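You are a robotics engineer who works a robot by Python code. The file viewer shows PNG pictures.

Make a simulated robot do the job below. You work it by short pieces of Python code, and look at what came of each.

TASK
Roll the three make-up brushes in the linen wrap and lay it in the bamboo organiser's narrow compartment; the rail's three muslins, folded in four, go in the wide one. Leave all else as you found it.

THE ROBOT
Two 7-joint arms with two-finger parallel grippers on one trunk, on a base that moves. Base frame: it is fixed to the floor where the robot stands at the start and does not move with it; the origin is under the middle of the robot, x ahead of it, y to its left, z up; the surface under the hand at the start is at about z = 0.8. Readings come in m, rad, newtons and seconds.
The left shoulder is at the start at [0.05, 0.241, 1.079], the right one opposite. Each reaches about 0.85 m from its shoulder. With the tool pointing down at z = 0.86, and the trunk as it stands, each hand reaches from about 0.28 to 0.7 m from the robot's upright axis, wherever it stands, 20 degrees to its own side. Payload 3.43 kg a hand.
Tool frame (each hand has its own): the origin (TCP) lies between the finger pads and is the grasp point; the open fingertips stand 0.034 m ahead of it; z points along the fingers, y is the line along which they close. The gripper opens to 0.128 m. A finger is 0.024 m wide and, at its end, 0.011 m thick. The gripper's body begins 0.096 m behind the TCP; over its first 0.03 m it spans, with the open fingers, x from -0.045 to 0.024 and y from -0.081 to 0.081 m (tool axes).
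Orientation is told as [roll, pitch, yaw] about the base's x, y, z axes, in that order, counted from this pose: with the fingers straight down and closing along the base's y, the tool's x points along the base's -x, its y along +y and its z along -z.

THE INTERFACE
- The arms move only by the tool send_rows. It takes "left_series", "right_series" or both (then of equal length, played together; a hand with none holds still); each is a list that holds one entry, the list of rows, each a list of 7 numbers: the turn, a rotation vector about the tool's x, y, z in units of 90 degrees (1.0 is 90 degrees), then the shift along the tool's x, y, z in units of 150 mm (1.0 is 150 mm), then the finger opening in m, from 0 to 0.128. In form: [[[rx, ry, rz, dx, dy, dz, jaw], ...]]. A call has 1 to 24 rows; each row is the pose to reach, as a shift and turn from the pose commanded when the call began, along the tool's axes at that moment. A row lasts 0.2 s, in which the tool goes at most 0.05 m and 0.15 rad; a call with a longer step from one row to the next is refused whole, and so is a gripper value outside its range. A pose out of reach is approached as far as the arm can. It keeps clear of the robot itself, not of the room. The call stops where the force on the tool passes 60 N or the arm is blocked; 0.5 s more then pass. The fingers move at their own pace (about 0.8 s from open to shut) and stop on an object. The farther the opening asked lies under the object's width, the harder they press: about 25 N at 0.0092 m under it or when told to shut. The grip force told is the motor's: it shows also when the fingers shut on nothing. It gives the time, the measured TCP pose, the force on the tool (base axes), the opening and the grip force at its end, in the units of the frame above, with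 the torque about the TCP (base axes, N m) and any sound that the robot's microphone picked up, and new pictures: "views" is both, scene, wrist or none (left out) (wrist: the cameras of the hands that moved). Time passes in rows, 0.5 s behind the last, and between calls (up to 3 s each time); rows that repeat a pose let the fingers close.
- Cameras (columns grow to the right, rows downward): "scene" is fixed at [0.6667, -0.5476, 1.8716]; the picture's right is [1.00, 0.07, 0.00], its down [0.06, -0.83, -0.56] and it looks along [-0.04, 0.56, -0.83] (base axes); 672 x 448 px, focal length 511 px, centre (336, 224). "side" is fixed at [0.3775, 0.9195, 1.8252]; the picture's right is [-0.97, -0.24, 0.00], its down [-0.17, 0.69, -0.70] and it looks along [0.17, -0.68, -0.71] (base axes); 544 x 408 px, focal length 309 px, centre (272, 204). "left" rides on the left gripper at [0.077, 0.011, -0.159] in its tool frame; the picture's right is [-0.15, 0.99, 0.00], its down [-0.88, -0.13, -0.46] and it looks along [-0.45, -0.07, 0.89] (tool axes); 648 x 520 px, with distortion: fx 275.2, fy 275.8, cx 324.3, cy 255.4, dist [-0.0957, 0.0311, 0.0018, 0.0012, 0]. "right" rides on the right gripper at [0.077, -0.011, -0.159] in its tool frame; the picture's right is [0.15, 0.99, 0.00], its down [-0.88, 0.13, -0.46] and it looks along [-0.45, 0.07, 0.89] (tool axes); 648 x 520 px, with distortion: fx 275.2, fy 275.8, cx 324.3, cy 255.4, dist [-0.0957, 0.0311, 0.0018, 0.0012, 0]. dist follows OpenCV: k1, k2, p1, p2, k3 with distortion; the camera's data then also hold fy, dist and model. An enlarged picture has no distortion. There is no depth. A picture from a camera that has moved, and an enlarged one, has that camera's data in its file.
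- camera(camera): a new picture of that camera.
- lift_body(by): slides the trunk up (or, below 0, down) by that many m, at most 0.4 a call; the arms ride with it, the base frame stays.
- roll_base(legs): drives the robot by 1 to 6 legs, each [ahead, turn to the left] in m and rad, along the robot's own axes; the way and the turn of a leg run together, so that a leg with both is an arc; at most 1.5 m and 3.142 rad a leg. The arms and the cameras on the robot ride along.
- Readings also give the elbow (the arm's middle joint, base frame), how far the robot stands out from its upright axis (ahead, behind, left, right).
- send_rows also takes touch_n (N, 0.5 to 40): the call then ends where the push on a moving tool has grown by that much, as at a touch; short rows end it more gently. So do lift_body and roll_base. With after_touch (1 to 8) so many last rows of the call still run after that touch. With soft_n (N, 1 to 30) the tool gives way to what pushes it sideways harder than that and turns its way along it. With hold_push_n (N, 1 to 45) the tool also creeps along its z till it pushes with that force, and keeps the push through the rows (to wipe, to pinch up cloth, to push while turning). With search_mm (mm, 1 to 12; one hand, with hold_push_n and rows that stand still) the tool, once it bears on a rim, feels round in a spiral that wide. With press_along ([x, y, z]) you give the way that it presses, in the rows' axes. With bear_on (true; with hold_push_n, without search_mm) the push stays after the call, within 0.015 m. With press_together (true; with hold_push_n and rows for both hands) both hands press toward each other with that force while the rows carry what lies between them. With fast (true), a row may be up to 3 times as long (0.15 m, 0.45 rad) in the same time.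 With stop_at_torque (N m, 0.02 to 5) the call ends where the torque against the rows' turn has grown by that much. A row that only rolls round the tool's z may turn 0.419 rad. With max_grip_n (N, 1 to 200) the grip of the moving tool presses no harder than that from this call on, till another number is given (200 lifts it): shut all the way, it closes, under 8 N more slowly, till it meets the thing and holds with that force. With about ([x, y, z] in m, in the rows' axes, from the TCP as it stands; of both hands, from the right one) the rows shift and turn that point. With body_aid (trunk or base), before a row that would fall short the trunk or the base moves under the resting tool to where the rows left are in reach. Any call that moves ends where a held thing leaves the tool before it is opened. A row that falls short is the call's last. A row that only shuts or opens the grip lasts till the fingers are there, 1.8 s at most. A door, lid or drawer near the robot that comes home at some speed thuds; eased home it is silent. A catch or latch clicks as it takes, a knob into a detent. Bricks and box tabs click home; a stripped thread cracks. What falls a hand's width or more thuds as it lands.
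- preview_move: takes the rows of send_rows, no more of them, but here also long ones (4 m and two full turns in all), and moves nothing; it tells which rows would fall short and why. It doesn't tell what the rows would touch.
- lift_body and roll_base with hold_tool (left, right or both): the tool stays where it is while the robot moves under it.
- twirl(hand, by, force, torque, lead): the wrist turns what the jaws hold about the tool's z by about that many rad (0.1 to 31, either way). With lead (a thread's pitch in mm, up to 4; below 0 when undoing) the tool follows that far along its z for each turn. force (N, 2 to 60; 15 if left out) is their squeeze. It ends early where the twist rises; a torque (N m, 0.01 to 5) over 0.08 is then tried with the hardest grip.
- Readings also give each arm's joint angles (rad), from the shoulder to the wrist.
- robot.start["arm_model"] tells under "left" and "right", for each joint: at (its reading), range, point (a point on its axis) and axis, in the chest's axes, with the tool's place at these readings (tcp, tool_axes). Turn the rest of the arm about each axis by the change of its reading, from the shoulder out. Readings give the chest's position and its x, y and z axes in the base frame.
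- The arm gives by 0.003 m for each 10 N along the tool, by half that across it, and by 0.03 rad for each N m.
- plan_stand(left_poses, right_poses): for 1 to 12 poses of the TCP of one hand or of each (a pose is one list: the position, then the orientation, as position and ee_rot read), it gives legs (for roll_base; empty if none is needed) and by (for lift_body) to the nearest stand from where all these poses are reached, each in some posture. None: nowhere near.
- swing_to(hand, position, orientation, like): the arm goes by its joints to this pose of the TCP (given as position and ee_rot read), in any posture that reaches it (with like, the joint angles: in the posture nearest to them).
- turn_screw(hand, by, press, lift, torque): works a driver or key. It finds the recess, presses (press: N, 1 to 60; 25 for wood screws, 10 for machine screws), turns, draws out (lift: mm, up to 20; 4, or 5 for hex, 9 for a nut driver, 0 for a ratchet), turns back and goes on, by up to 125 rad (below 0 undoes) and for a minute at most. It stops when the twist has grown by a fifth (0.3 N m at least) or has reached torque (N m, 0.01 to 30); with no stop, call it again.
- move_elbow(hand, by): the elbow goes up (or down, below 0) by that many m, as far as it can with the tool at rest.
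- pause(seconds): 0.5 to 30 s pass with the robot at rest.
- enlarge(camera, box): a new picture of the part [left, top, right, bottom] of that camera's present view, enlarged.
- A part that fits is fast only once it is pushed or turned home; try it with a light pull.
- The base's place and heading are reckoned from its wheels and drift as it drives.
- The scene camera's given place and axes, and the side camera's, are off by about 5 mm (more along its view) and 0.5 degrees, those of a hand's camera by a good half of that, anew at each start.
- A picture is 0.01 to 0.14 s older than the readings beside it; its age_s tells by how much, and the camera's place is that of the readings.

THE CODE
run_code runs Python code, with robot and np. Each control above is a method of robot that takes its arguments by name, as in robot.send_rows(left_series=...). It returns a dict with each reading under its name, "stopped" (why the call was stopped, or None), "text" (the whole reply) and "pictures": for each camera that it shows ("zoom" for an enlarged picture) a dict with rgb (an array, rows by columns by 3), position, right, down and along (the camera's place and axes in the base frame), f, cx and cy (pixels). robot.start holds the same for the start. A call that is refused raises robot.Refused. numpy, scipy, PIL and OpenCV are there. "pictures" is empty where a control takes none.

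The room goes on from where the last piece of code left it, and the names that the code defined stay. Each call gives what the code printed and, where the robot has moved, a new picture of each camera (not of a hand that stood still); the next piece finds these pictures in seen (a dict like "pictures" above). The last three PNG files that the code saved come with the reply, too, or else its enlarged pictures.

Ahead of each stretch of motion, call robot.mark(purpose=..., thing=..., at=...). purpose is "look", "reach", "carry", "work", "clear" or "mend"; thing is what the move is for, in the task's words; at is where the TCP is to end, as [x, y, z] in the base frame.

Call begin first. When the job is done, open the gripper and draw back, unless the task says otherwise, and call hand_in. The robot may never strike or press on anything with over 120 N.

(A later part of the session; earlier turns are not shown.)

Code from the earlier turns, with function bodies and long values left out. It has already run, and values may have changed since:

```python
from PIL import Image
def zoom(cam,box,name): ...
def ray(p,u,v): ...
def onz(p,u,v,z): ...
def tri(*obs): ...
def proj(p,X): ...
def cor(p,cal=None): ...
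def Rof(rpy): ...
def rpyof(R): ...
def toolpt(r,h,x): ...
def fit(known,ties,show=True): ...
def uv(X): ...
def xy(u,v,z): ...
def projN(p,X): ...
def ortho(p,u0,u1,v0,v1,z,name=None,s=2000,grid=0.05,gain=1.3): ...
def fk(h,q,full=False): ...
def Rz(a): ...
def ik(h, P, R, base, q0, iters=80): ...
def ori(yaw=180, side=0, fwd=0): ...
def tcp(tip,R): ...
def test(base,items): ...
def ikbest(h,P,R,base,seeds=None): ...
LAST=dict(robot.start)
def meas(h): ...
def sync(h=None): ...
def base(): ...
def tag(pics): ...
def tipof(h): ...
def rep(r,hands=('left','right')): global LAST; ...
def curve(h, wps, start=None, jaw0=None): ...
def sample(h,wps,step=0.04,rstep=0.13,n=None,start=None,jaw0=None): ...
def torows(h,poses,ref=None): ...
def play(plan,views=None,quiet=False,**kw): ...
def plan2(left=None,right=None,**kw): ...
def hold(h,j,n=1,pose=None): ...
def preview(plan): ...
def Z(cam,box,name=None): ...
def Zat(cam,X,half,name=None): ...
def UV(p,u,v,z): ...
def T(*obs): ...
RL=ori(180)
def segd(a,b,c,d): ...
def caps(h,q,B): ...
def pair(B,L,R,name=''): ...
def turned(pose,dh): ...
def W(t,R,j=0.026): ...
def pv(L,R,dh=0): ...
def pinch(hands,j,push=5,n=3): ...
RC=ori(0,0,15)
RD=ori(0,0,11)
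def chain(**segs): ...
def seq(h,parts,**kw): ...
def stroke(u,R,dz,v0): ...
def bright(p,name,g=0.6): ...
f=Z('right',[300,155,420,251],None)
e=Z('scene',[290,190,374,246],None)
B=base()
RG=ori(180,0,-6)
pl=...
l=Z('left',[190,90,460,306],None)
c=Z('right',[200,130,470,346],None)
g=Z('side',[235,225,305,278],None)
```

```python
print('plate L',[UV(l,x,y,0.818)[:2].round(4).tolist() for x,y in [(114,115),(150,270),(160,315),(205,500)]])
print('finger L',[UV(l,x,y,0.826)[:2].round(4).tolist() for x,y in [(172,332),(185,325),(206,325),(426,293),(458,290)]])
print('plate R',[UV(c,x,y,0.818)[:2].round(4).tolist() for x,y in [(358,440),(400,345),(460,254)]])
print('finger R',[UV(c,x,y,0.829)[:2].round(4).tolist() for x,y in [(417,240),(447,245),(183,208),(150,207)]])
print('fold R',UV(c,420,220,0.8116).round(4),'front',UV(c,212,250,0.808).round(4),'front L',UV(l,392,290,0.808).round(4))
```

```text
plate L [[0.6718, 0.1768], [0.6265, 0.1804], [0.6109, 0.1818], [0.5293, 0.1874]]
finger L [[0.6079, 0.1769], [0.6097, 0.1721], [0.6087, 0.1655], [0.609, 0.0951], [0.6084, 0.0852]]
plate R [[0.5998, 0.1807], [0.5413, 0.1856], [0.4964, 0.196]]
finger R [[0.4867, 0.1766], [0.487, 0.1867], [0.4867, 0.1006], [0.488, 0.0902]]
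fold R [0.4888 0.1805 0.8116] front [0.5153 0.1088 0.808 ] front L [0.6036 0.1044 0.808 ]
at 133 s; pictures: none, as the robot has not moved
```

```python
pl=plan2(left=[((0.597,0.1328,0.821),RG,0.0695),((0.597,0.1328,0.8058),RG,0.0695)],right=[((0.4955,0.1395,0.824),RD,0.074),((0.4955,0.1395,0.8055),RD,0.074)],step=0.008)
r=play(pl,touch_n=9)
l=Z('left',[190,70,460,286],None);bright(l,'l.png',0.8);c=Z('right',[200,130,470,346],None);bright(c,'c.png',0.8);g=Z('side',[235,225,305,278],None);bright(g,'g.png',0.8)
```

```text
t 134.8 stopped None
  left tip [0.5971 0.1336 0.8045] rot [  -0.4   -6.  -175. ] F [-0.3, -0.6, 1.3] w 0.0695 g 0.0 q [ 1.26  0.04 -1.58  1.12 -1.76  1.48  0.96]
  right tip [0.4957 0.1392 0.8054] rot [ -0.3 -11.1   5.1] F [2.8, -0.7, -0.6] w 0.0744 g 0.1 q [ 1.4   0.16 -1.9   1.86 -2.03  1.36 -1.2 ]
   ["left joints allow a turn about the tool's z of: [3.84, -2.094]", "right joints allow a turn about the tool's z of: [4.887, -1.92]"]
at 135 s; pictures: scene, right, left, side, l.png, c.png, g.png
```

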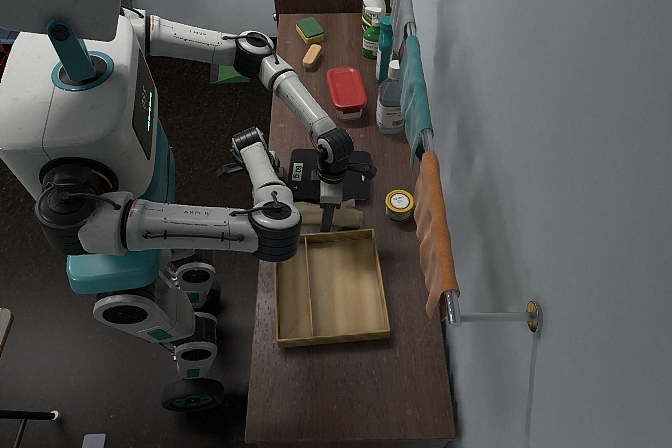

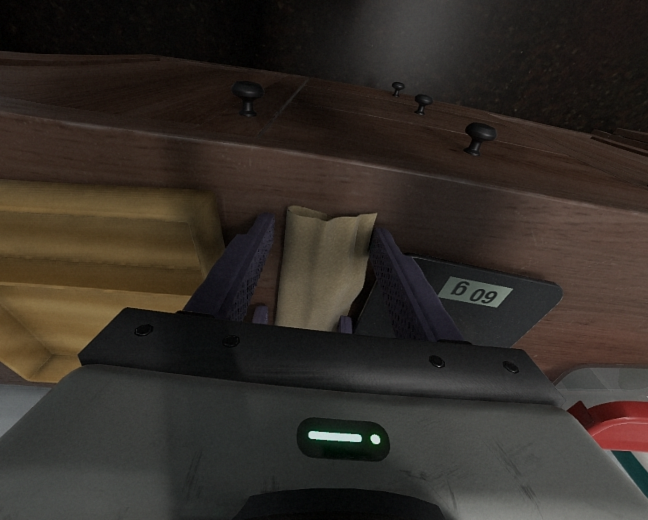

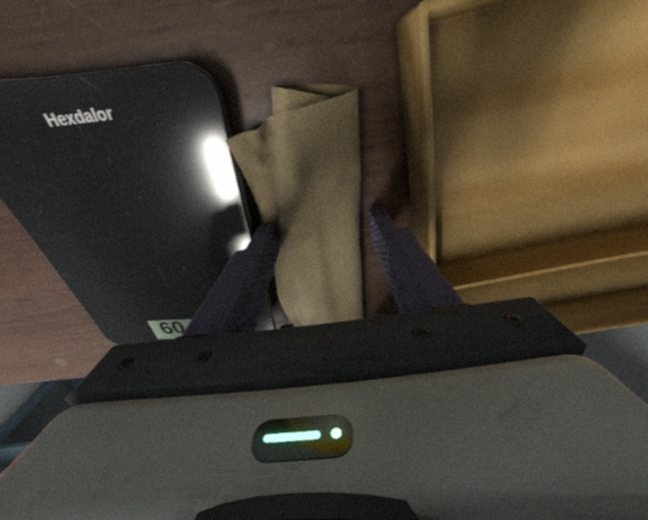

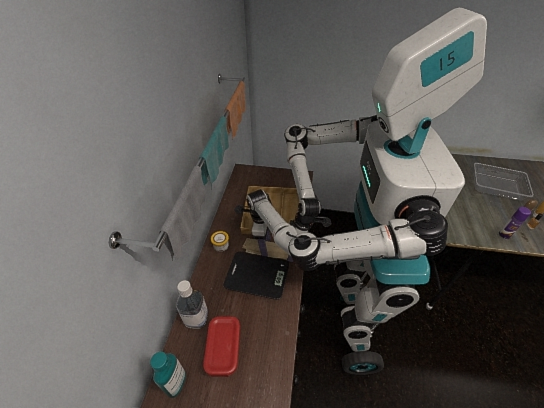

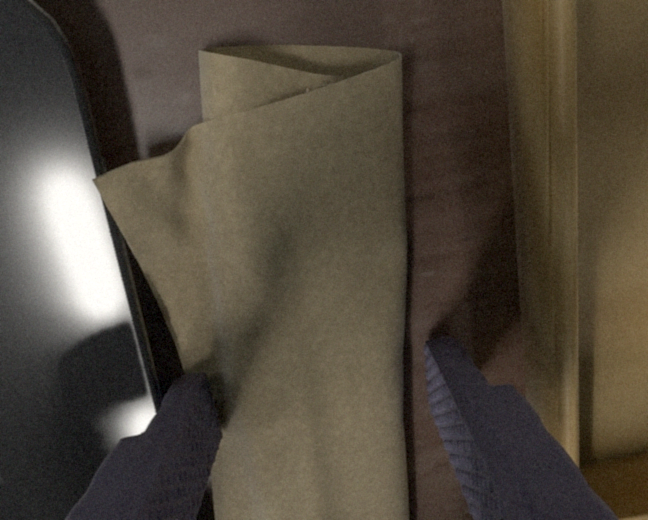

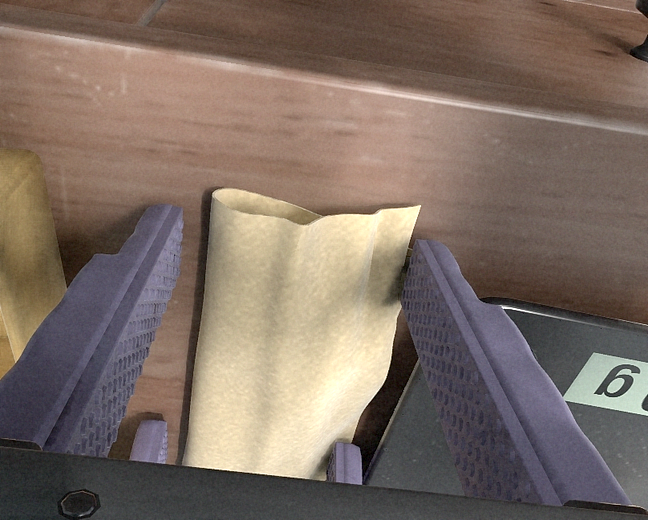

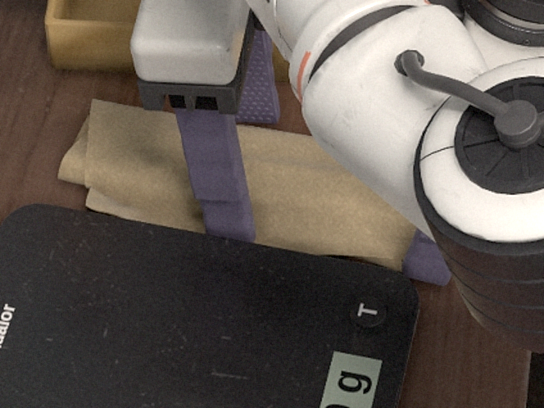

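```python
robot.mark(purpose='work',thing='snug the linen wrap round the brushes',at=list(map(float,tcp(xy(0.597,0.123,0.805),RG))))
jl=[0.0655,0.0615,0.0575,0.0535,0.0495,0.0455,0.042,0.042];jr=[0.070,0.0655,0.061,0.0565,0.052,0.0475,0.044,0.044]
fr=[0.0,0.12,0.27,0.43,0.59,0.75,0.9,1.0]
pl={'left':[W((0.597,0.1328-0.0098*f_,0.8058-0.001*f_),RG,j) for f_,j in zip(fr,jl)],
    'right':[W((0.4955+0.003*f_,0.1395-0.0125*f_,0.8055),RD,j) for f_,j in zip(fr,jr)]}
r=play(pl,max_grip_n=12)
l=Z('left',[190,70,460,286],None);bright(l,'l.png',0.8);c=Z('right',[220,160,440,336],None);bright(c,'c.png',0.8);g=Z('side',[235,222,305,275],None);bright(g,'g.png',0.8)
```

```text
t 137.0 stopped None
  left tip [0.5968 0.1232 0.8039] rot [  -0.5   -6.  -175. ] F [0.5, -1.0, 0.3] w 0.0426 g 1.8 q [ 1.26  0.01 -1.58  1.09 -1.76  1.48  0.96]
  right tip [0.4987 0.127  0.8051] rot [ -0.2 -11.1   5.2] F [2.3, -0.9, -0.8] w 0.0424 g 0.1 q [ 1.4   0.2  -1.91  1.89 -2.04  1.35 -1.21]
   ["left joints allow a turn about the tool's z of: [3.84, -2.094]", "right joints allow a turn about the tool's z of: [4.887, -1.92]"]
at 137 s; pictures: scene, right, left, side, l.png, c.png, g.png
```

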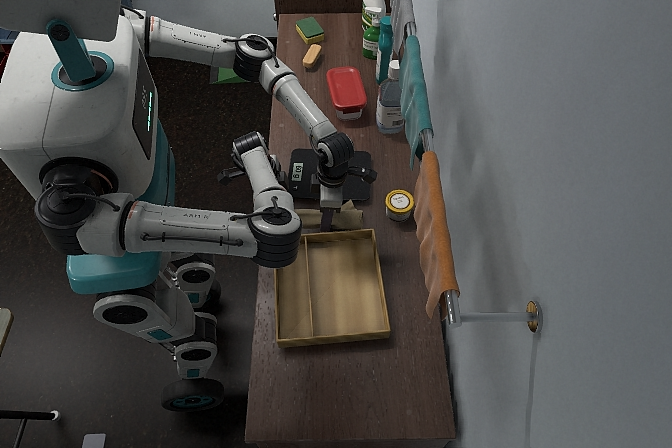

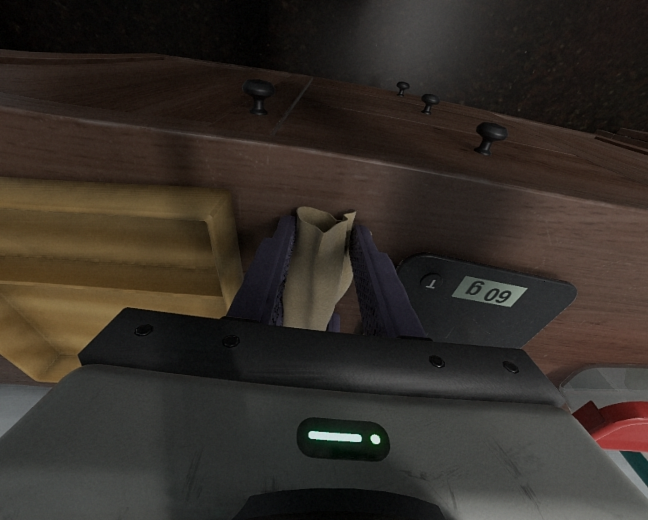

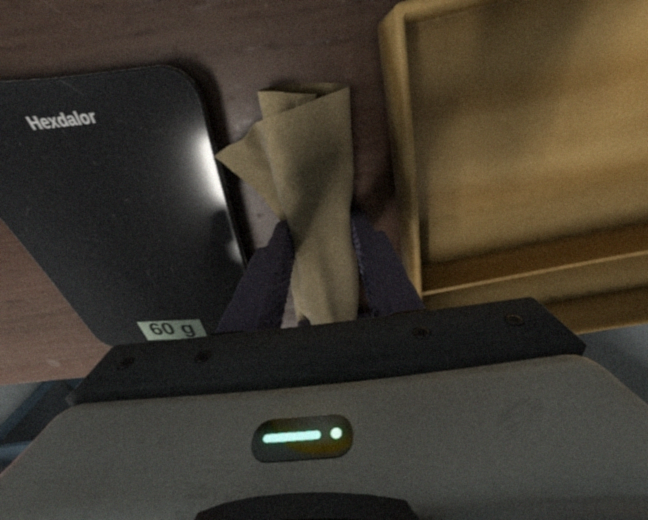

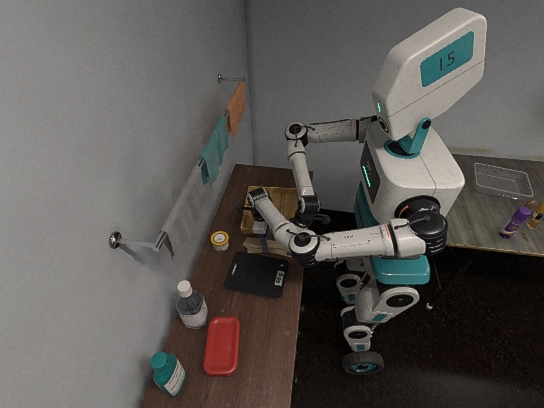

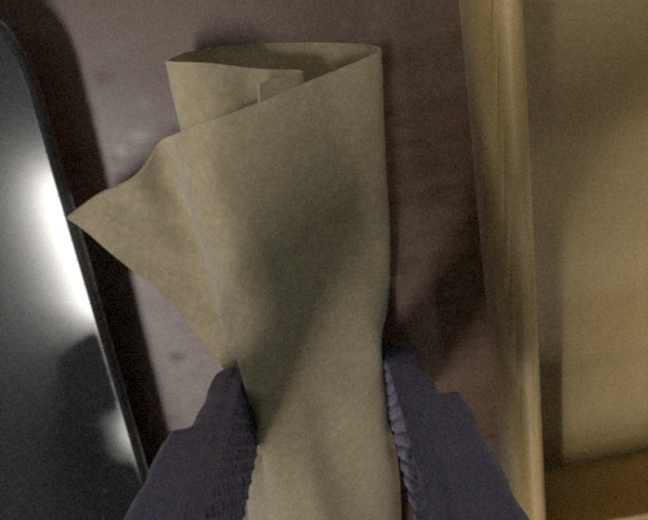

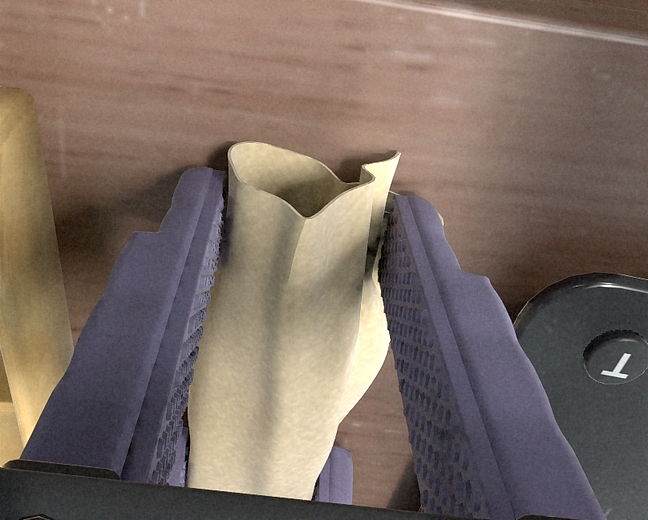

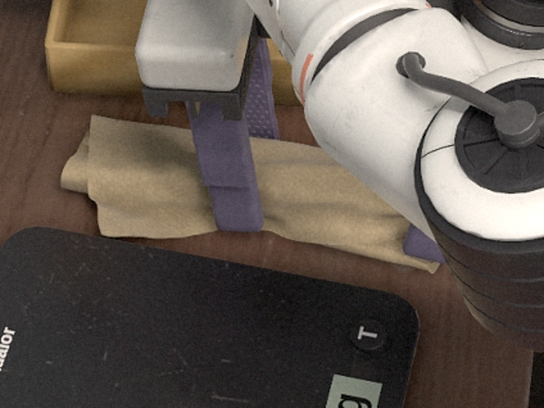

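```python
print('tail far corner',T((l,68,217),(g,102,236)))
for z in (0.802,0.806,0.81):
    print(z,'fold',[UV(g,x,y,z)[:2].round(3).tolist() for x,y in [(280,237),(320,245),(380,259),(434,271)]],'R',[UV(c,x,y,z)[:2].round(3).tolist() for x,y in [(442,218),(388,350),(342,418),(398,152)]])
a=Z('scene',[275,175,385,248],None);bright(a,'a.png',0.7)
g2=Z('side',[255,238,300,272],None);bright(g2,'g.png',0.7)
c2=Z('right',[290,195,390,275],None);bright(c2,'c.png',0.7)
```

```text
tail far corner (array([0.6637, 0.179 , 0.8155]), [0.0009, 0.0009])
0.802 fold [[0.575, 0.157], [0.554, 0.159], [0.522, 0.163], [0.493, 0.166]] R [[0.493, 0.163], [0.542, 0.159], [0.574, 0.15], [0.476, 0.147]]
0.806 fold [[0.575, 0.16], [0.553, 0.161], [0.521, 0.166], [0.493, 0.169]] R [[0.491, 0.162], [0.538, 0.158], [0.57, 0.149], [0.473, 0.147]]
0.81 fold [[0.574, 0.162], [0.553, 0.164], [0.521, 0.168], [0.493, 0.172]] R [[0.488, 0.161], [0.535, 0.157], [0.565, 0.149], [0.471, 0.146]]
at 137 s; pictures: a.png, g.png, c.png
```

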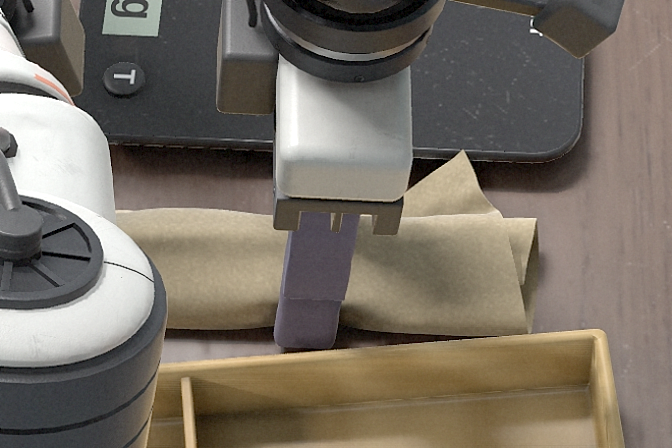

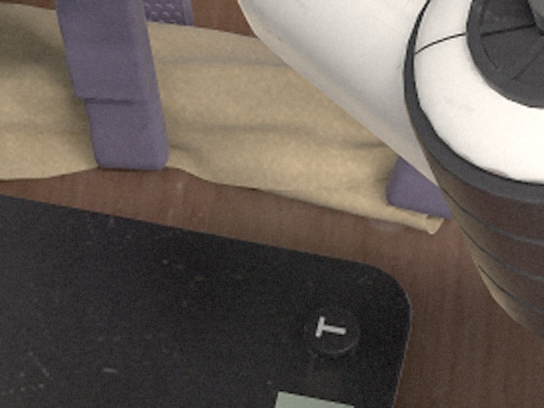

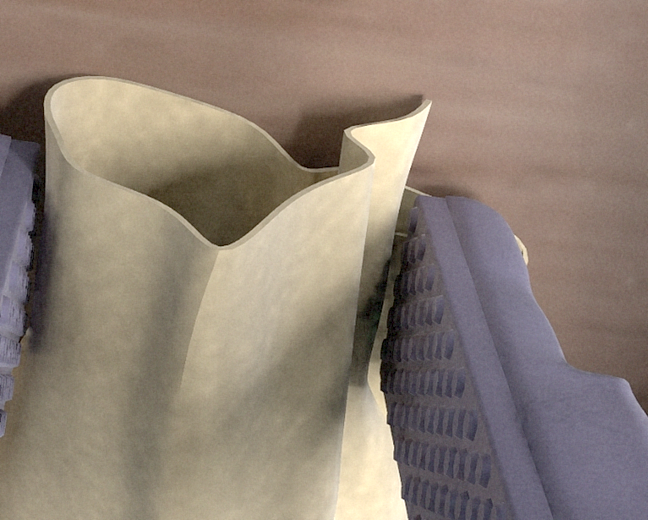

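```python
print(LAST['text'] if 'text' in LAST else LAST)
robot.mark(purpose='reach',thing='rolled linen wrap',at=list(map(float,tcp(xy(0.597,0.123,0.8035),RG))))
pl={'left':[W((0.597,0.123,0.8040),RG,0.042)]+[W((0.597,0.123,0.8037),RG,0.0)]*6,
    'right':seq('right',[([((0.4985,0.131,0.808),RD,0.058)],2),([((0.497,0.134,0.835),RD,0.066),((0.480,0.128,0.865),RC,0.066)],5)])}
r=play(pl,max_grip_n=12)
l=Z('left',[190,70,460,286],None);bright(l,'l.png',0.8);c=Z('right',[230,170,450,346],None);bright(c,'c.png',0.8);g=Z('side',[235,222,305,275],None);bright(g,'g.png',0.8)
```

```text
time: 137.0
left_position: [0.5871, 0.1758, 0.8377]
left_ee_rot: [-0.009, -0.105, -3.054]
left_contact_force: [0.5, -1.0, 0.3]
left_wrist_torque: [0.35, -0.08, 0.08]
left_gripper_width: 0.0426
left_gripper_force: 1.8
left_joint angles: [1.257, 0.009, -1.581, 1.093, -1.765, 1.485, 0.962]
left_elbow: [0.41, 0.392, 1.124]
right_position: [0.4789, 0.1704, 0.8385]
right_ee_rot: [-0.004, -0.194, 0.091]
right_contact_force: [2.3, -0.9, -0.8]
right_wrist_torque: [0.14, 0.42, -0.05]
right_gripper_width: 0.0424
right_gripper_force: 0.1
right_joint angles: [1.403, 0.202, -1.906, 1.888, -2.04, 1.347, -1.206]
right_elbow: [0.529, -0.103, 1.162]
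left joints allow a turn about the tool's z of: [3.84, -2.094]
right joints allow a turn about the tool's z of: [4.887, -1.92]
trunk travel left (down, up): [-0.39, 0.011]
robot x, y, heading: [0.1244, 0.0955, 0.223]
stands out: [0.59, 0.28, 0.29, 0.34]
chest position: [0.1229, 0.0975, 1.2196]
chest axes: [[0.9752, 0.2215, 0.0], [-0.2215, 0.9752, 0.0001], [0.0, -0.0001, 1.0]]
t 138.8 stopped None
  left tip [0.5968 0.1236 0.8034] rot [  -0.2   -6.1 -174.8] F [0.5, -0.3, 0.4] w 0.0407 g 11.4 q [ 1.25  0.01 -1.58  1.1  -1.76  1.48  0.96]
  right tip [0.4803 0.1276 0.8652] rot [ -0.1 -15.3   5.1] F [2.5, 0.1, -1.4] w 0.0655 g 0.0 q [ 1.5   0.18 -1.84  2.05 -2.    1.48 -1.07]
   ["left joints allow a turn about the tool's z of: [3.84, -2.094]", "right joints allow a turn about the tool's z of: [4.363, -2.094]"]
at 141 s; pictures: scene, right, side, l.png, c.png, g.png
```

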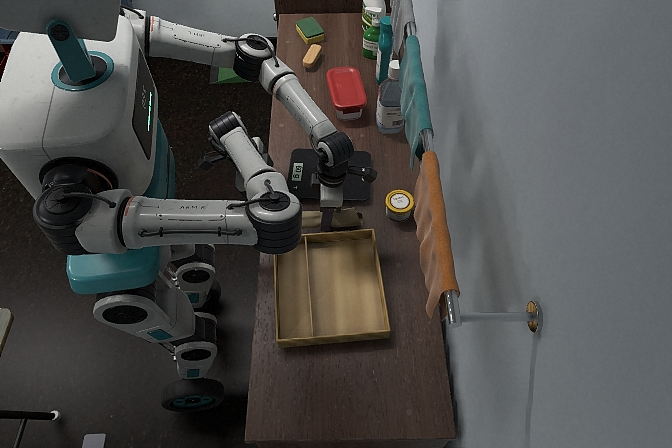

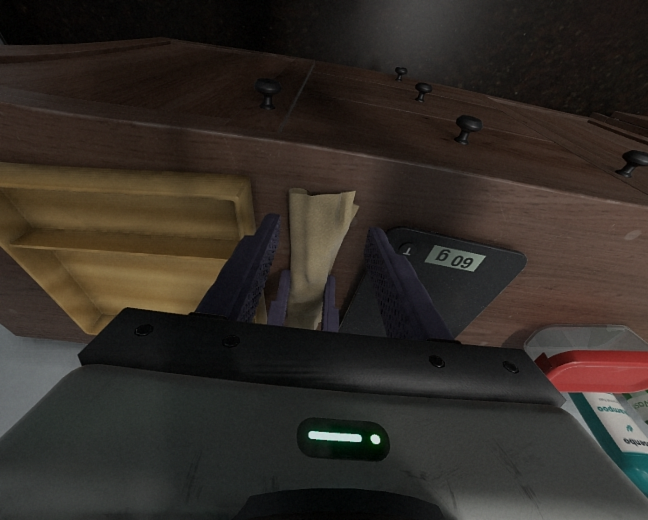

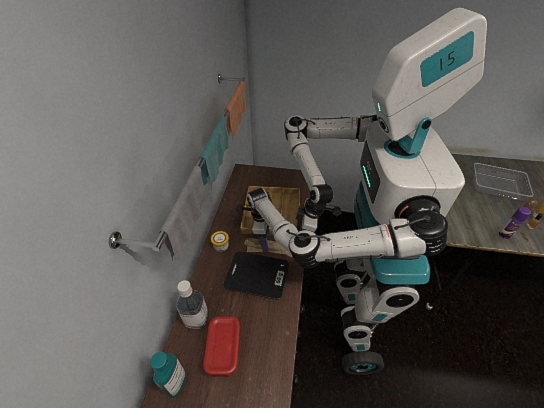

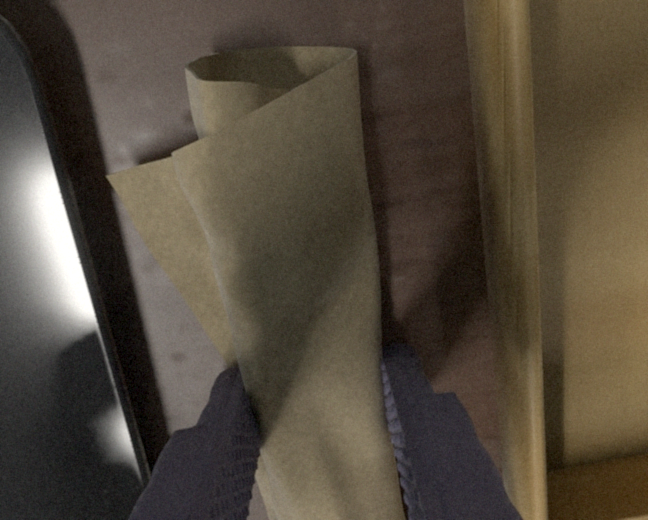

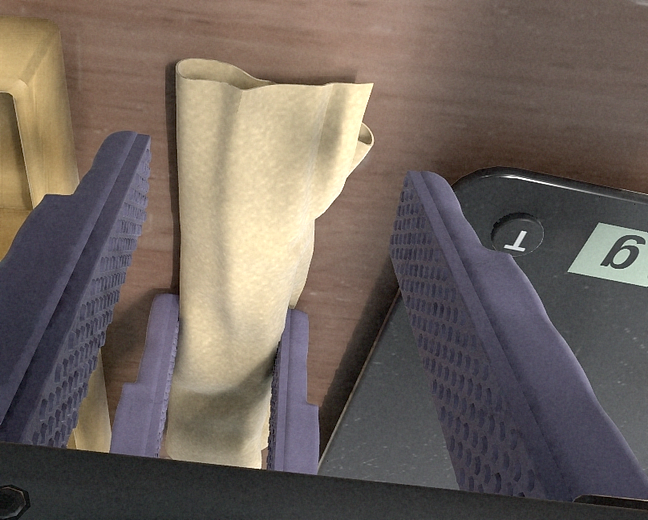

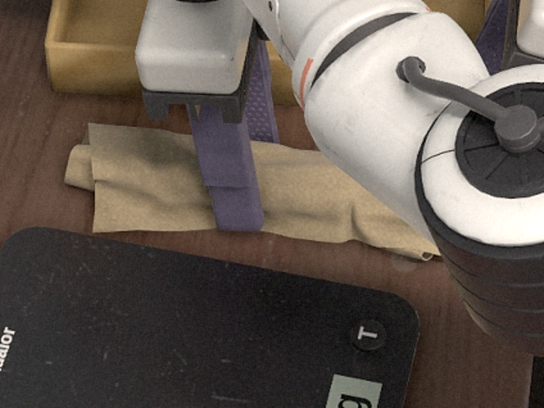

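```python
print('tail far corner',T((l,108,177),(g,94,232)))
a=Z('scene',[280,140,385,210],None);bright(a,'a.png',0.7)
g2=Z('side',[215,240,295,300],None);bright(g2,'g.png',0.6)
l2=Z('left',[180,110,280,190],None);bright(l2,'l.png',0.6)
```

```text
tail far corner (array([0.6703, 0.1698, 0.8051]), [0.0011, 0.0011])
at 146 s; pictures: a.png, g.png, l.png
```

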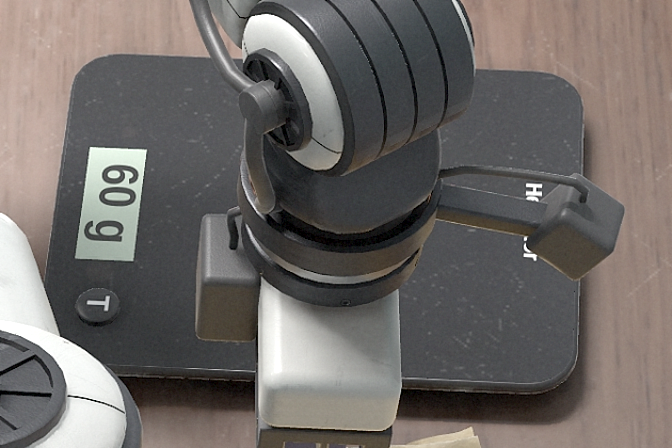

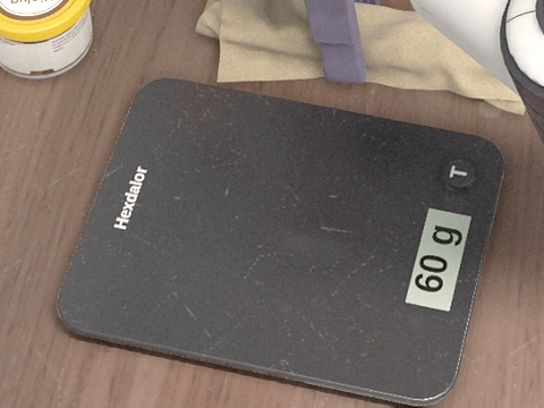

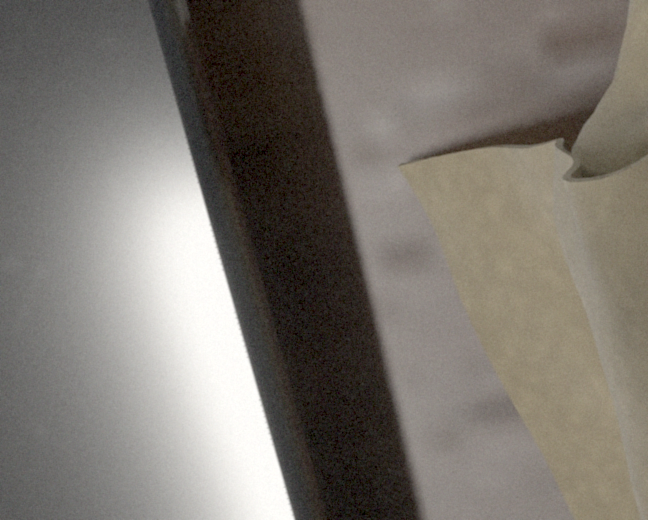

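```python
print(robot.start['text'][:1500] if 'text' in robot.start else robot.start.keys())
s=Z('scene',[100,230,340,390+50],'s.png');g=Z('side',[270,260,440,388],'g.png')
S=robot.camera(camera='scene')['pictures']['scene'];G=robot.camera(camera='side')['pictures']['side']
for p in [(163,396),(222,392),(193,392)]: print('wheelR',UV(S,*p,0.09).round(3))
for p in [(342,366),(383,366),(362,366)]: print('wheelL',UV(G,*p,0.09).round(3))
```

```text
time: 0.0
left_position: [0.2687, 0.5529, 1.0]
left_ee_rot: [0.0, -0.002, 0.002]
left_contact_force: [0.0, 0.0, 0.0]
left_wrist_torque: [0.0, 0.0, 0.0]
left_gripper_width: 0.128
left_gripper_force: 0.0
left_joint angles: [1.976, 0.002, 1.384, 1.794, 1.136, 1.649, 1.292]
left_elbow: [0.333, 0.261, 1.204]
right_position: [0.4916, -0.0637, 0.9994]
right_ee_rot: [0.0, 0.002, 0.0]
right_contact_force: [0.0, 0.0, 0.0]
right_wrist_torque: [0.0, 0.0, 0.0]
right_gripper_width: 0.128
right_gripper_force: 0.0
right_joint angles: [1.773, 0.286, -1.36, 1.349, -1.433, 1.873, -2.037]
right_elbow: [0.346, -0.31, 1.144]
trunk travel left (down, up): [-0.25, 0.151]
robot x, y, heading: [0.001, -0.0011, 0.003]
stands out: [0.54, 0.28, 0.63, 0.38]
chest position: [0.0, -0.0, 1.0787]
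chest axes: [[1.0, 0.0, 0.0], [0.0, 1.0, 0.0], [0.0, 0.0, 1.0]]
Traceback (most recent call last):
  File "code98", line 4, in <module>
    for p in [(163,396),(222,392),(193,392)]: print('wheelR',UV(S,*p,0.09).round(3))
                                                             ~~^^^^^^^^^^^
  File "code15", line 83, in UV
    def UV(p,u,v,z): return uv(onz(cor(p),u,v,z))
                                   ~~~^^^
  File "code10", line 9, in cor
    c=(cal or CAL)[p['cam']]
                   ~^^^^^^^
KeyError: 'cam'
at 151 s; pictures: s.png, g.png
```

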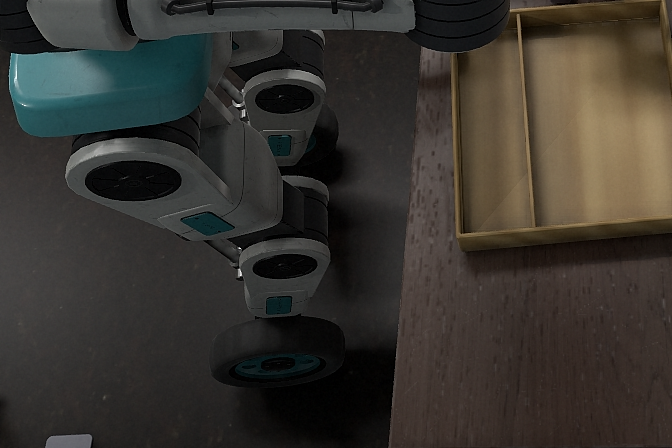

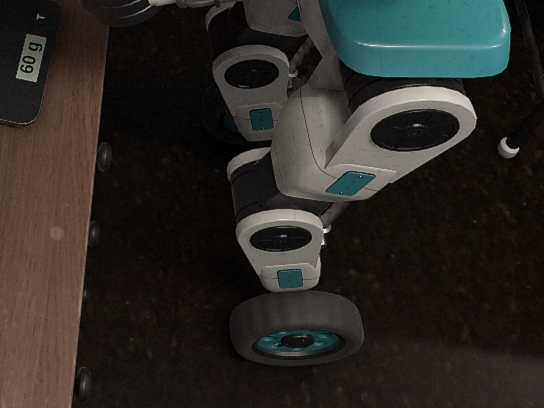

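```python
robot.mark(purpose='carry',thing='rolled linen wrap',at=list(map(float,tcp(xy(0.57,0.125,0.885),ori(165,0,-4)))))
pl={'right':seq('right',[([((0.475,0.085,0.905),RC,0.06),((0.49,-0.02,0.97),ori(-25,-4,20),0.045),((0.54,-0.11,1.04),ori(-55,-8,25),0.036)],12)]),
    'left':hold('left',0.0,2)+seq('left',[([((0.597,0.123,0.83),RG,0.0),((0.592,0.123,0.865),ori(178,0,-6),0.0),((0.575,0.125,0.885),ori(168,0,-4),0.0)],10)])}
preview(pl)
r=play(pl,max_grip_n=12)
l=Z('left',[170,50,480,299],None);bright(l,'l.png',0.8);a=Z('scene',[255,140,405,240],None);bright(a,'a.png',0.8);g=Z('side',[225,205,315,273],None);bright(g,'g.png',0.8)
```

```text
right hand would fall short: row 6, 7, 8, 9, 10, 11, 12 (row 6: joint 4 at its end (1 is at the shoulder); short by 0.011 m and 0.035 rad; the last pose is in reach with the trunk moved by -0.05 m; with body_aid the robot looks for a place from which the rows are in reach)
t 153.7 stopped stopped in row 7 (left hand): the held thing left the tool; the commanded pose is now the measured one
  right tip [ 0.4873 -0.0026  0.9603] rot [ 10.1 -16.6 -18.1] F [2.9, -0.6, -0.9] w 0.0485 g 0.1 q [ 1.66  0.74 -1.68  2.51 -1.9   1.55 -0.84]
  left tip [0.5953 0.1233 0.8495] rot [  -0.1   -6.  -176. ] F [0.1, -0.3, -1.2] w 0.02 g 0.1 q [ 1.31  0.04 -1.51  1.18 -1.74  1.57  0.98]
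   ['right hand out of reach, approached as far as the arm can: row 6 (row 6: joint 4 at its end (1 is at the shoulder); short by 0.011 m and 0.035 rad)', "left joints allow a turn about the tool's z of: [3.84, -2.094]", "right joints allow a turn about the tool's z of: [4.014, -2.269]", 'stopped in row 7 (left hand): the held thing left the tool; the commanded pose is now the measured one']
  resync right [-0.059   0.1051 -0.0781]
  resync left [ 0.0215  0.0001 -0.0356]
at 154 s; pictures: scene, right, left, side, l.png, a.png, g.png
```

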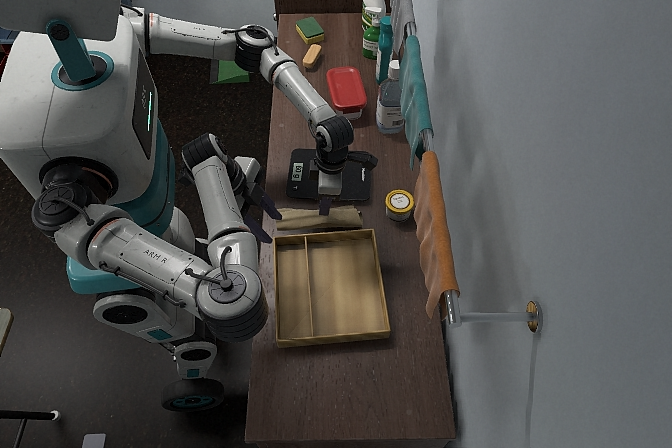

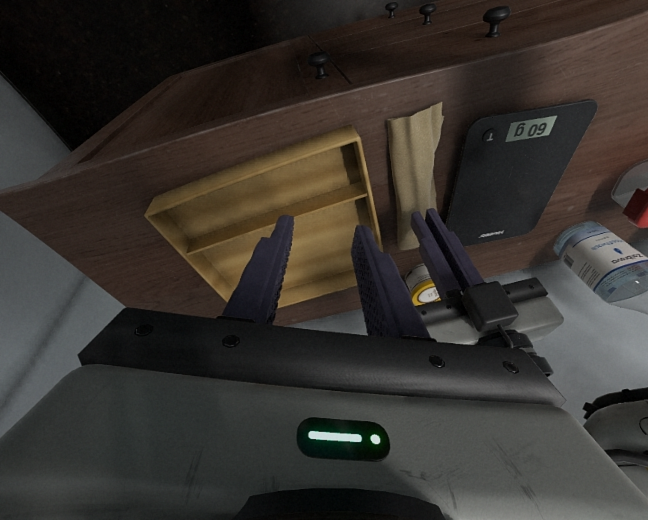

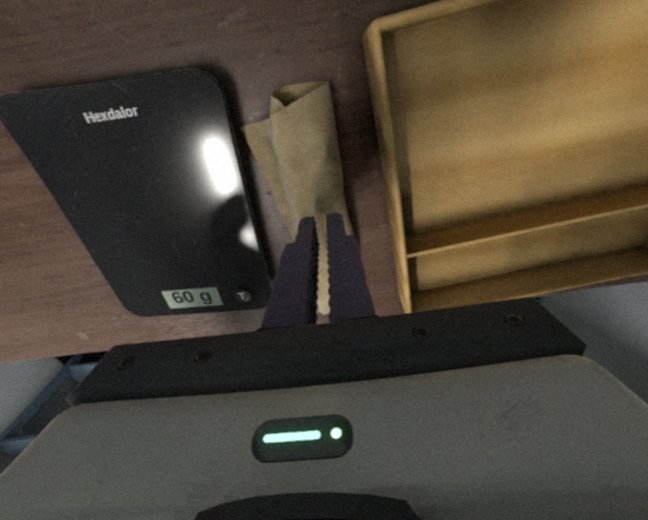

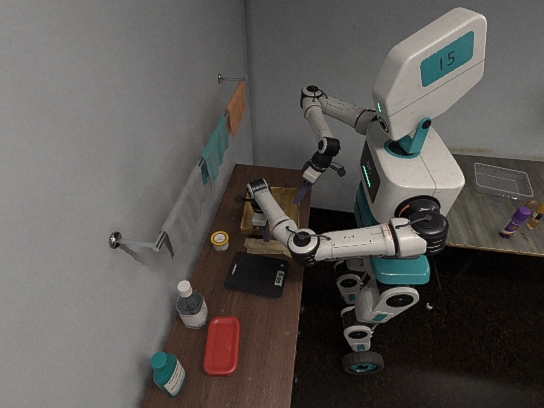

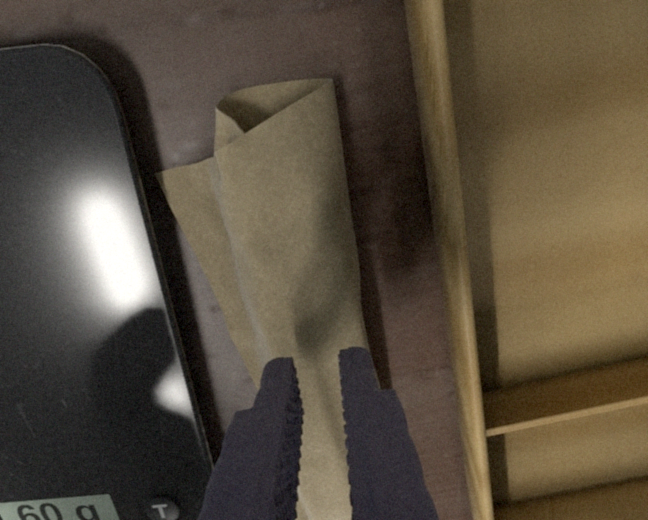

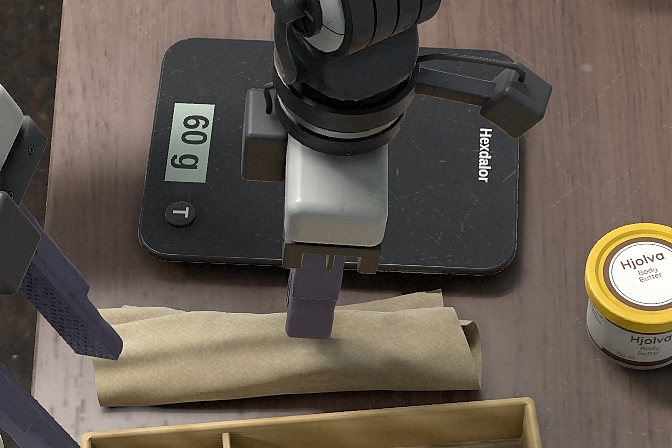

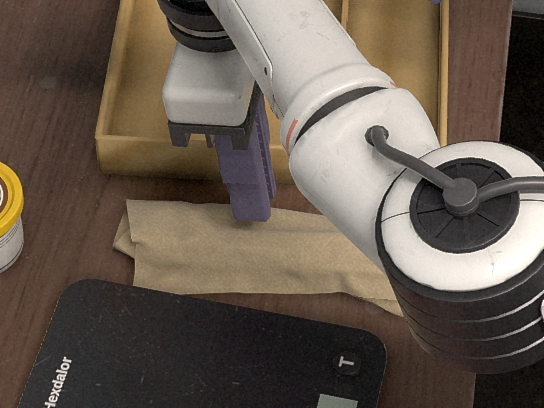

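```python
import os,glob
print(os.getcwd());fs=sorted(glob.glob('*'));print(len(fs),fs[:400])
print(r['text'])
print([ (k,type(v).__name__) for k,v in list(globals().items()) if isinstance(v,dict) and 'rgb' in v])
```

```text
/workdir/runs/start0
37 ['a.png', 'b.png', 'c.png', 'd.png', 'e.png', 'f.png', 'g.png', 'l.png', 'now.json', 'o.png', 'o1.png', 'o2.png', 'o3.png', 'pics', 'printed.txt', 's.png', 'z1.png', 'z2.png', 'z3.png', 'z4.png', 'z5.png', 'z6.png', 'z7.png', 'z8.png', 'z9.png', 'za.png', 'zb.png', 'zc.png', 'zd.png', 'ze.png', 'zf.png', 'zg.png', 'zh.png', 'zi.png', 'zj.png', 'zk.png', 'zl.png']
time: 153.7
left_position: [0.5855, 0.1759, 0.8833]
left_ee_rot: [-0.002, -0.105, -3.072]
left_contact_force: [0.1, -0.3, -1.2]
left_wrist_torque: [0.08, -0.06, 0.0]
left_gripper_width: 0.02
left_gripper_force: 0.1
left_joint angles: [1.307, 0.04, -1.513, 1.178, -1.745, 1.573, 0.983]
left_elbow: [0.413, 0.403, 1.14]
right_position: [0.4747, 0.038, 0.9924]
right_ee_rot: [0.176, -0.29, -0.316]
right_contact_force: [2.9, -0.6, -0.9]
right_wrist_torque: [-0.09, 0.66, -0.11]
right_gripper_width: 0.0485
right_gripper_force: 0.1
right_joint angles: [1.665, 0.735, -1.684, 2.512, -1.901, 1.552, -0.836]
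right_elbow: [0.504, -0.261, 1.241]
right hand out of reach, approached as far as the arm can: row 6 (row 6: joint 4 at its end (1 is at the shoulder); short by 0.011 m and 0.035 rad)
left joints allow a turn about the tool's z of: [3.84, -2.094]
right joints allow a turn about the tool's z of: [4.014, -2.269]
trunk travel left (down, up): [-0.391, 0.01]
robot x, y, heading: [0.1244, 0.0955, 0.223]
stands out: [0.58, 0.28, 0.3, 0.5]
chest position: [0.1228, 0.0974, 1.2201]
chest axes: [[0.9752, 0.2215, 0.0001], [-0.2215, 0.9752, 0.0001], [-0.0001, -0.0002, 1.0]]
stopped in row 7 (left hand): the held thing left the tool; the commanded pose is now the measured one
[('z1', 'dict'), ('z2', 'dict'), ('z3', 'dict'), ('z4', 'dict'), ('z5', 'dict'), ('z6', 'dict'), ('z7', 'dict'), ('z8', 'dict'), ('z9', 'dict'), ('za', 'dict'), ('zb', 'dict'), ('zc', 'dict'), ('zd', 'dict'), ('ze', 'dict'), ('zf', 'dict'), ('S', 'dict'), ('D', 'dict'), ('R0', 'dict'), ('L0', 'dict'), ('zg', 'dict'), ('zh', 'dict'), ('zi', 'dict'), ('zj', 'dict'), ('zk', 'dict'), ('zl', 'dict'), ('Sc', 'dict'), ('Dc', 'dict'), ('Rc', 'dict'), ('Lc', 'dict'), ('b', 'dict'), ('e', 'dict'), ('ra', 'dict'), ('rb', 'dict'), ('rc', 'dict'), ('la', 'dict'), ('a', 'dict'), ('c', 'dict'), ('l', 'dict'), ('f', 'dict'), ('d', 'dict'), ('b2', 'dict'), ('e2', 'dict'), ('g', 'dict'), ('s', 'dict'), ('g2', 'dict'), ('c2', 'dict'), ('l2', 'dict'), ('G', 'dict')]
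at 154 s; pictures: none, as the robot has not moved
```

```python
from PIL import ImageDraw
names=['z1','z2','z3','z4','z5','z6','z7','z8','z9','za','zb','zc','zd','ze','zf','zg','zh','zi','zj','zk','zl','ra','rb','rc','la']
sheet=Image.new('RGB',(5*300,5*220))
for i,n in enumerate(names):
    im=Image.fromarray(globals()[n]['rgb']).resize((300,220));ImageDraw.Draw(im).text((4,4),n,fill=(255,0,0));sheet.paste(im,((i%5)*300,(i//5)*220))
sheet.save('o.png')
ps=sorted(glob.glob('pics/*.png'));print(len(ps),[os.path.basename(p) for p in ps])
```

```text
409 ['000_left.png', '000_right.png', '000_scene.png', '000_side.png', '001_left.png', '001_right.png', '001_scene.png', '001_side.png', '002_zoom.png', '003_zoom.png', '004_zoom.png', '005_zoom.png', '006_zoom.png', '007_zoom.png', '008_zoom.png', '009_zoom.png', '010_zoom.png', '011_zoom.png', '012_zoom.png', '013_zoom.png', '014_zoom.png', '015_zoom.png', '016_zoom.png', '017_zoom.png', '018_zoom.png', '019_zoom.png', '020_zoom.png', '021_zoom.png', '022_zoom.png', '023_scene.png', '025_left.png', '025_right.png', '025_scene.png', '025_side.png', '026_zoom.png', '027_zoom.png', '028_zoom.png', '031_left.png', '031_right.png', '031_scene.png', '031_side.png', '033_left.png', '033_right.png', '033_scene.png', '033_side.png', '034_zoom.png', '037_left.png', '037_right.png', '037_scene.png', '037_side.png', '038_zoom.png', '039_zoom.png', '040_zoom.png', '042_left.png', '042_right.png', '042_scene.png', '042_side.png', '045_left.png', '045_right.png', '045_scene.png', '045_side.png', '047_zoom.png', '048_left.png', '048_right.png', '048_scene.png', '048_side.png', '050_zoom.png', '051_left.png', '051_right.png', '051_scene.png', '051_side.png', '054_zoom.png', '055_zoom.png', '056_left.png', '056_right.png', '056_scene.png',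 '056_side.png', '058_zoom.png', '059_zoom.png', '060_left.png', '060_right.png', '060_scene.png', '060_side.png', '062_zoom.png', '063_zoom.png', '064_zoom.png', '065_left.png', '065_right.png', '065_scene.png', '065_side.png', '066_zoom.png', '070_left.png', '070_right.png', '070_scene.png', '070_side.png', '073_left.png', '073_right.png', '073_scene.png', '073_side.png', '075_scene.png', '077_left.png', '077_right.png', '077_scene.png', '077_side.png', '078_zoom.png', '079_zoom.png', '082_zoom.png', '083_zoom.png', '084_left.png', '084_right.png', '084_scene.png', '084_side.png', '086_zoom.png', '087_zoom.png', '088_zoom.png', '089_left.png', '089_right.png', '089_scene.png', '089_side.png', '091_zoom.png', '092_left.png', '092_right.png', '092_scene.png', '092_side.png', '093_zoom.png', '094_zoom.png', '097_zoom.png', '098_zoom.png', '099_zoom.png', '100_left.png', '100_right.png', '100_scene.png', '100_side.png', '101_zoom.png', '102_zoom.png', '103_zoom.png', '104_zoom.png', '105_zoom.png', '108_zoom.png', '109_zoom.png', '110_zoom.png', '111_left.png', '111_right.png', '111_scene.png', '111_side.png', '112_zoom.png', '113_zoom.png', '114_zoom.png', '116_zoom.png', '117_zoom.png', '118_zoom.png', '119_left.png', '119_right.png', '119_scene.png', '119_side.png', '121_zoom.png', '122_zoom.png', '123_zoom.png', '124_left.png', '124_right.png', '124_scene.png', '124_side.png', '125_zoom.png', '126_zoom.png', '128_zoom.png', '129_zoom.png', '130_zoom.png', '131_left.png', '131_right.png', '131_scene.png', '131_side.png', '133_zoom.png', '134_zoom.png', '135_zoom.png', '136_left.png', '136_right.png', '136_scene.png', '136_side.png', '137_zoom.png', '141_zoom.png', '142_left.png', '142_right.png', '142_scene.png', '142_side.png', '144_zoom.png', '145_zoom.png', '146_left.png',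 '146_right.png', '146_scene.png', '146_side.png', '147_zoom.png', '148_zoom.png', '149_zoom.png', '151_zoom.png', '152_zoom.png', '153_zoom.png', '154_left.png', '154_right.png', '154_scene.png', '154_side.png', '157_zoom.png', '158_zoom.png', '159_zoom.png', '160_left.png', '160_right.png', '160_scene.png', '160_side.png', '162_zoom.png', '163_zoom.png', '164_zoom.png', '165_left.png', '165_right.png', '165_scene.png', '165_side.png', '166_zoom.png', '167_zoom.png', '168_zoom.png', '170_zoom.png', '171_zoom.png', '172_zoom.png', '173_zoom.png', '174_left.png', '174_right.png', '174_scene.png', '174_side.png', '176_zoom.png', '177_zoom.png', '178_zoom.png', '179_zoom.png', '180_left.png', '180_right.png', '180_scene.png', '180_side.png', '182_zoom.png', '183_zoom.png', '184_zoom.png', '185_zoom.png', '186_left.png', '186_right.png', '186_scene.png', '186_side.png', '189_zoom.png', '190_zoom.png', '191_zoom.png', '192_zoom.png', '193_left.png', '193_right.png', '193_scene.png', '193_side.png', '195_zoom.png', '196_zoom.png', '197_zoom.png', '198_zoom.png', '199_left.png', '199_right.png', '199_scene.png', '199_side.png', '201_zoom.png', '202_zoom.png', '203_zoom.png', '204_zoom.png', '205_left.png', '205_right.png', '205_scene.png', '205_side.png', '208_zoom.png', '209_zoom.png', '210_zoom.png', '211_zoom.png', '212_left.png', '212_right.png', '212_scene.png', '212_side.png', '214_zoom.png', '215_zoom.png', '216_zoom.png', '217_zoom.png', '218_left.png', '218_right.png', '218_scene.png', '218_side.png', '220_zoom.png', '221_zoom.png', '222_zoom.png', '223_zoom.png', '224_left.png', '224_right.png', '224_scene.png', '224_side.png', '226_zoom.png', '227_zoom.png', '228_zoom.png', '229_left.png', '229_right.png', '229_scene.png', '229_side.png', '232_zoom.png', '233_zoom.png',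 '234_zoom.png', '235_left.png', '235_right.png', '235_scene.png', '235_side.png', '238_zoom.png', '239_zoom.png', '240_zoom.png', '241_left.png', '241_right.png', '241_scene.png', '241_side.png', '244_zoom.png', '245_zoom.png', '246_zoom.png', '247_left.png', '247_right.png', '247_scene.png', '247_side.png', '248_zoom.png', '251_zoom.png', '252_left.png', '252_right.png', '252_scene.png', '252_side.png', '253_zoom.png', '254_zoom.png', '255_zoom.png', '256_left.png', '257_zoom.png', '258_zoom.png', '259_zoom.png', '260_zoom.png', '262_zoom.png', '263_zoom.png', '264_zoom.png', '265_left.png', '265_right.png', '265_scene.png', '265_side.png', '267_zoom.png', '268_zoom.png', '269_zoom.png', '270_left.png', '270_right.png', '270_scene.png', '270_side.png', '271_zoom.png', '272_zoom.png', '273_zoom.png', '275_zoom.png', '276_zoom.png', '277_zoom.png', '278_left.png', '278_right.png', '278_scene.png', '278_side.png', '279_zoom.png', '280_zoom.png', '281_zoom.png', '282_zoom.png', '283_zoom.png', '284_zoom.png', '285_zoom.png', '286_zoom.png', '287_zoom.png', '289_zoom.png', '290_zoom.png', '291_zoom.png', '292_left.png', '292_right.png', '292_scene.png', '292_side.png', '294_zoom.png', '295_zoom.png', '296_zoom.png', '297_left.png', '297_right.png', '297_scene.png', '297_side.png', '299_zoom.png', '300_zoom.png', '301_zoom.png', '302_left.png', '302_right.png', '302_scene.png', '302_side.png', '303_zoom.png', '304_zoom.png', '305_zoom.png', '307_zoom.png', '308_zoom.png', '309_zoom.png', '310_left.png', '310_right.png', '310_scene.png', '310_side.png', '311_zoom.png', '312_zoom.png', '313_zoom.png', '314_zoom.png', '315_zoom.png', '316_scene.png', '317_side.png', '320_zoom.png', '321_zoom.png', '322_zoom.png', '323_left.png', '323_right.png', '323_scene.png', '323_side.png']
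at 154 s; pictures: o.png
```

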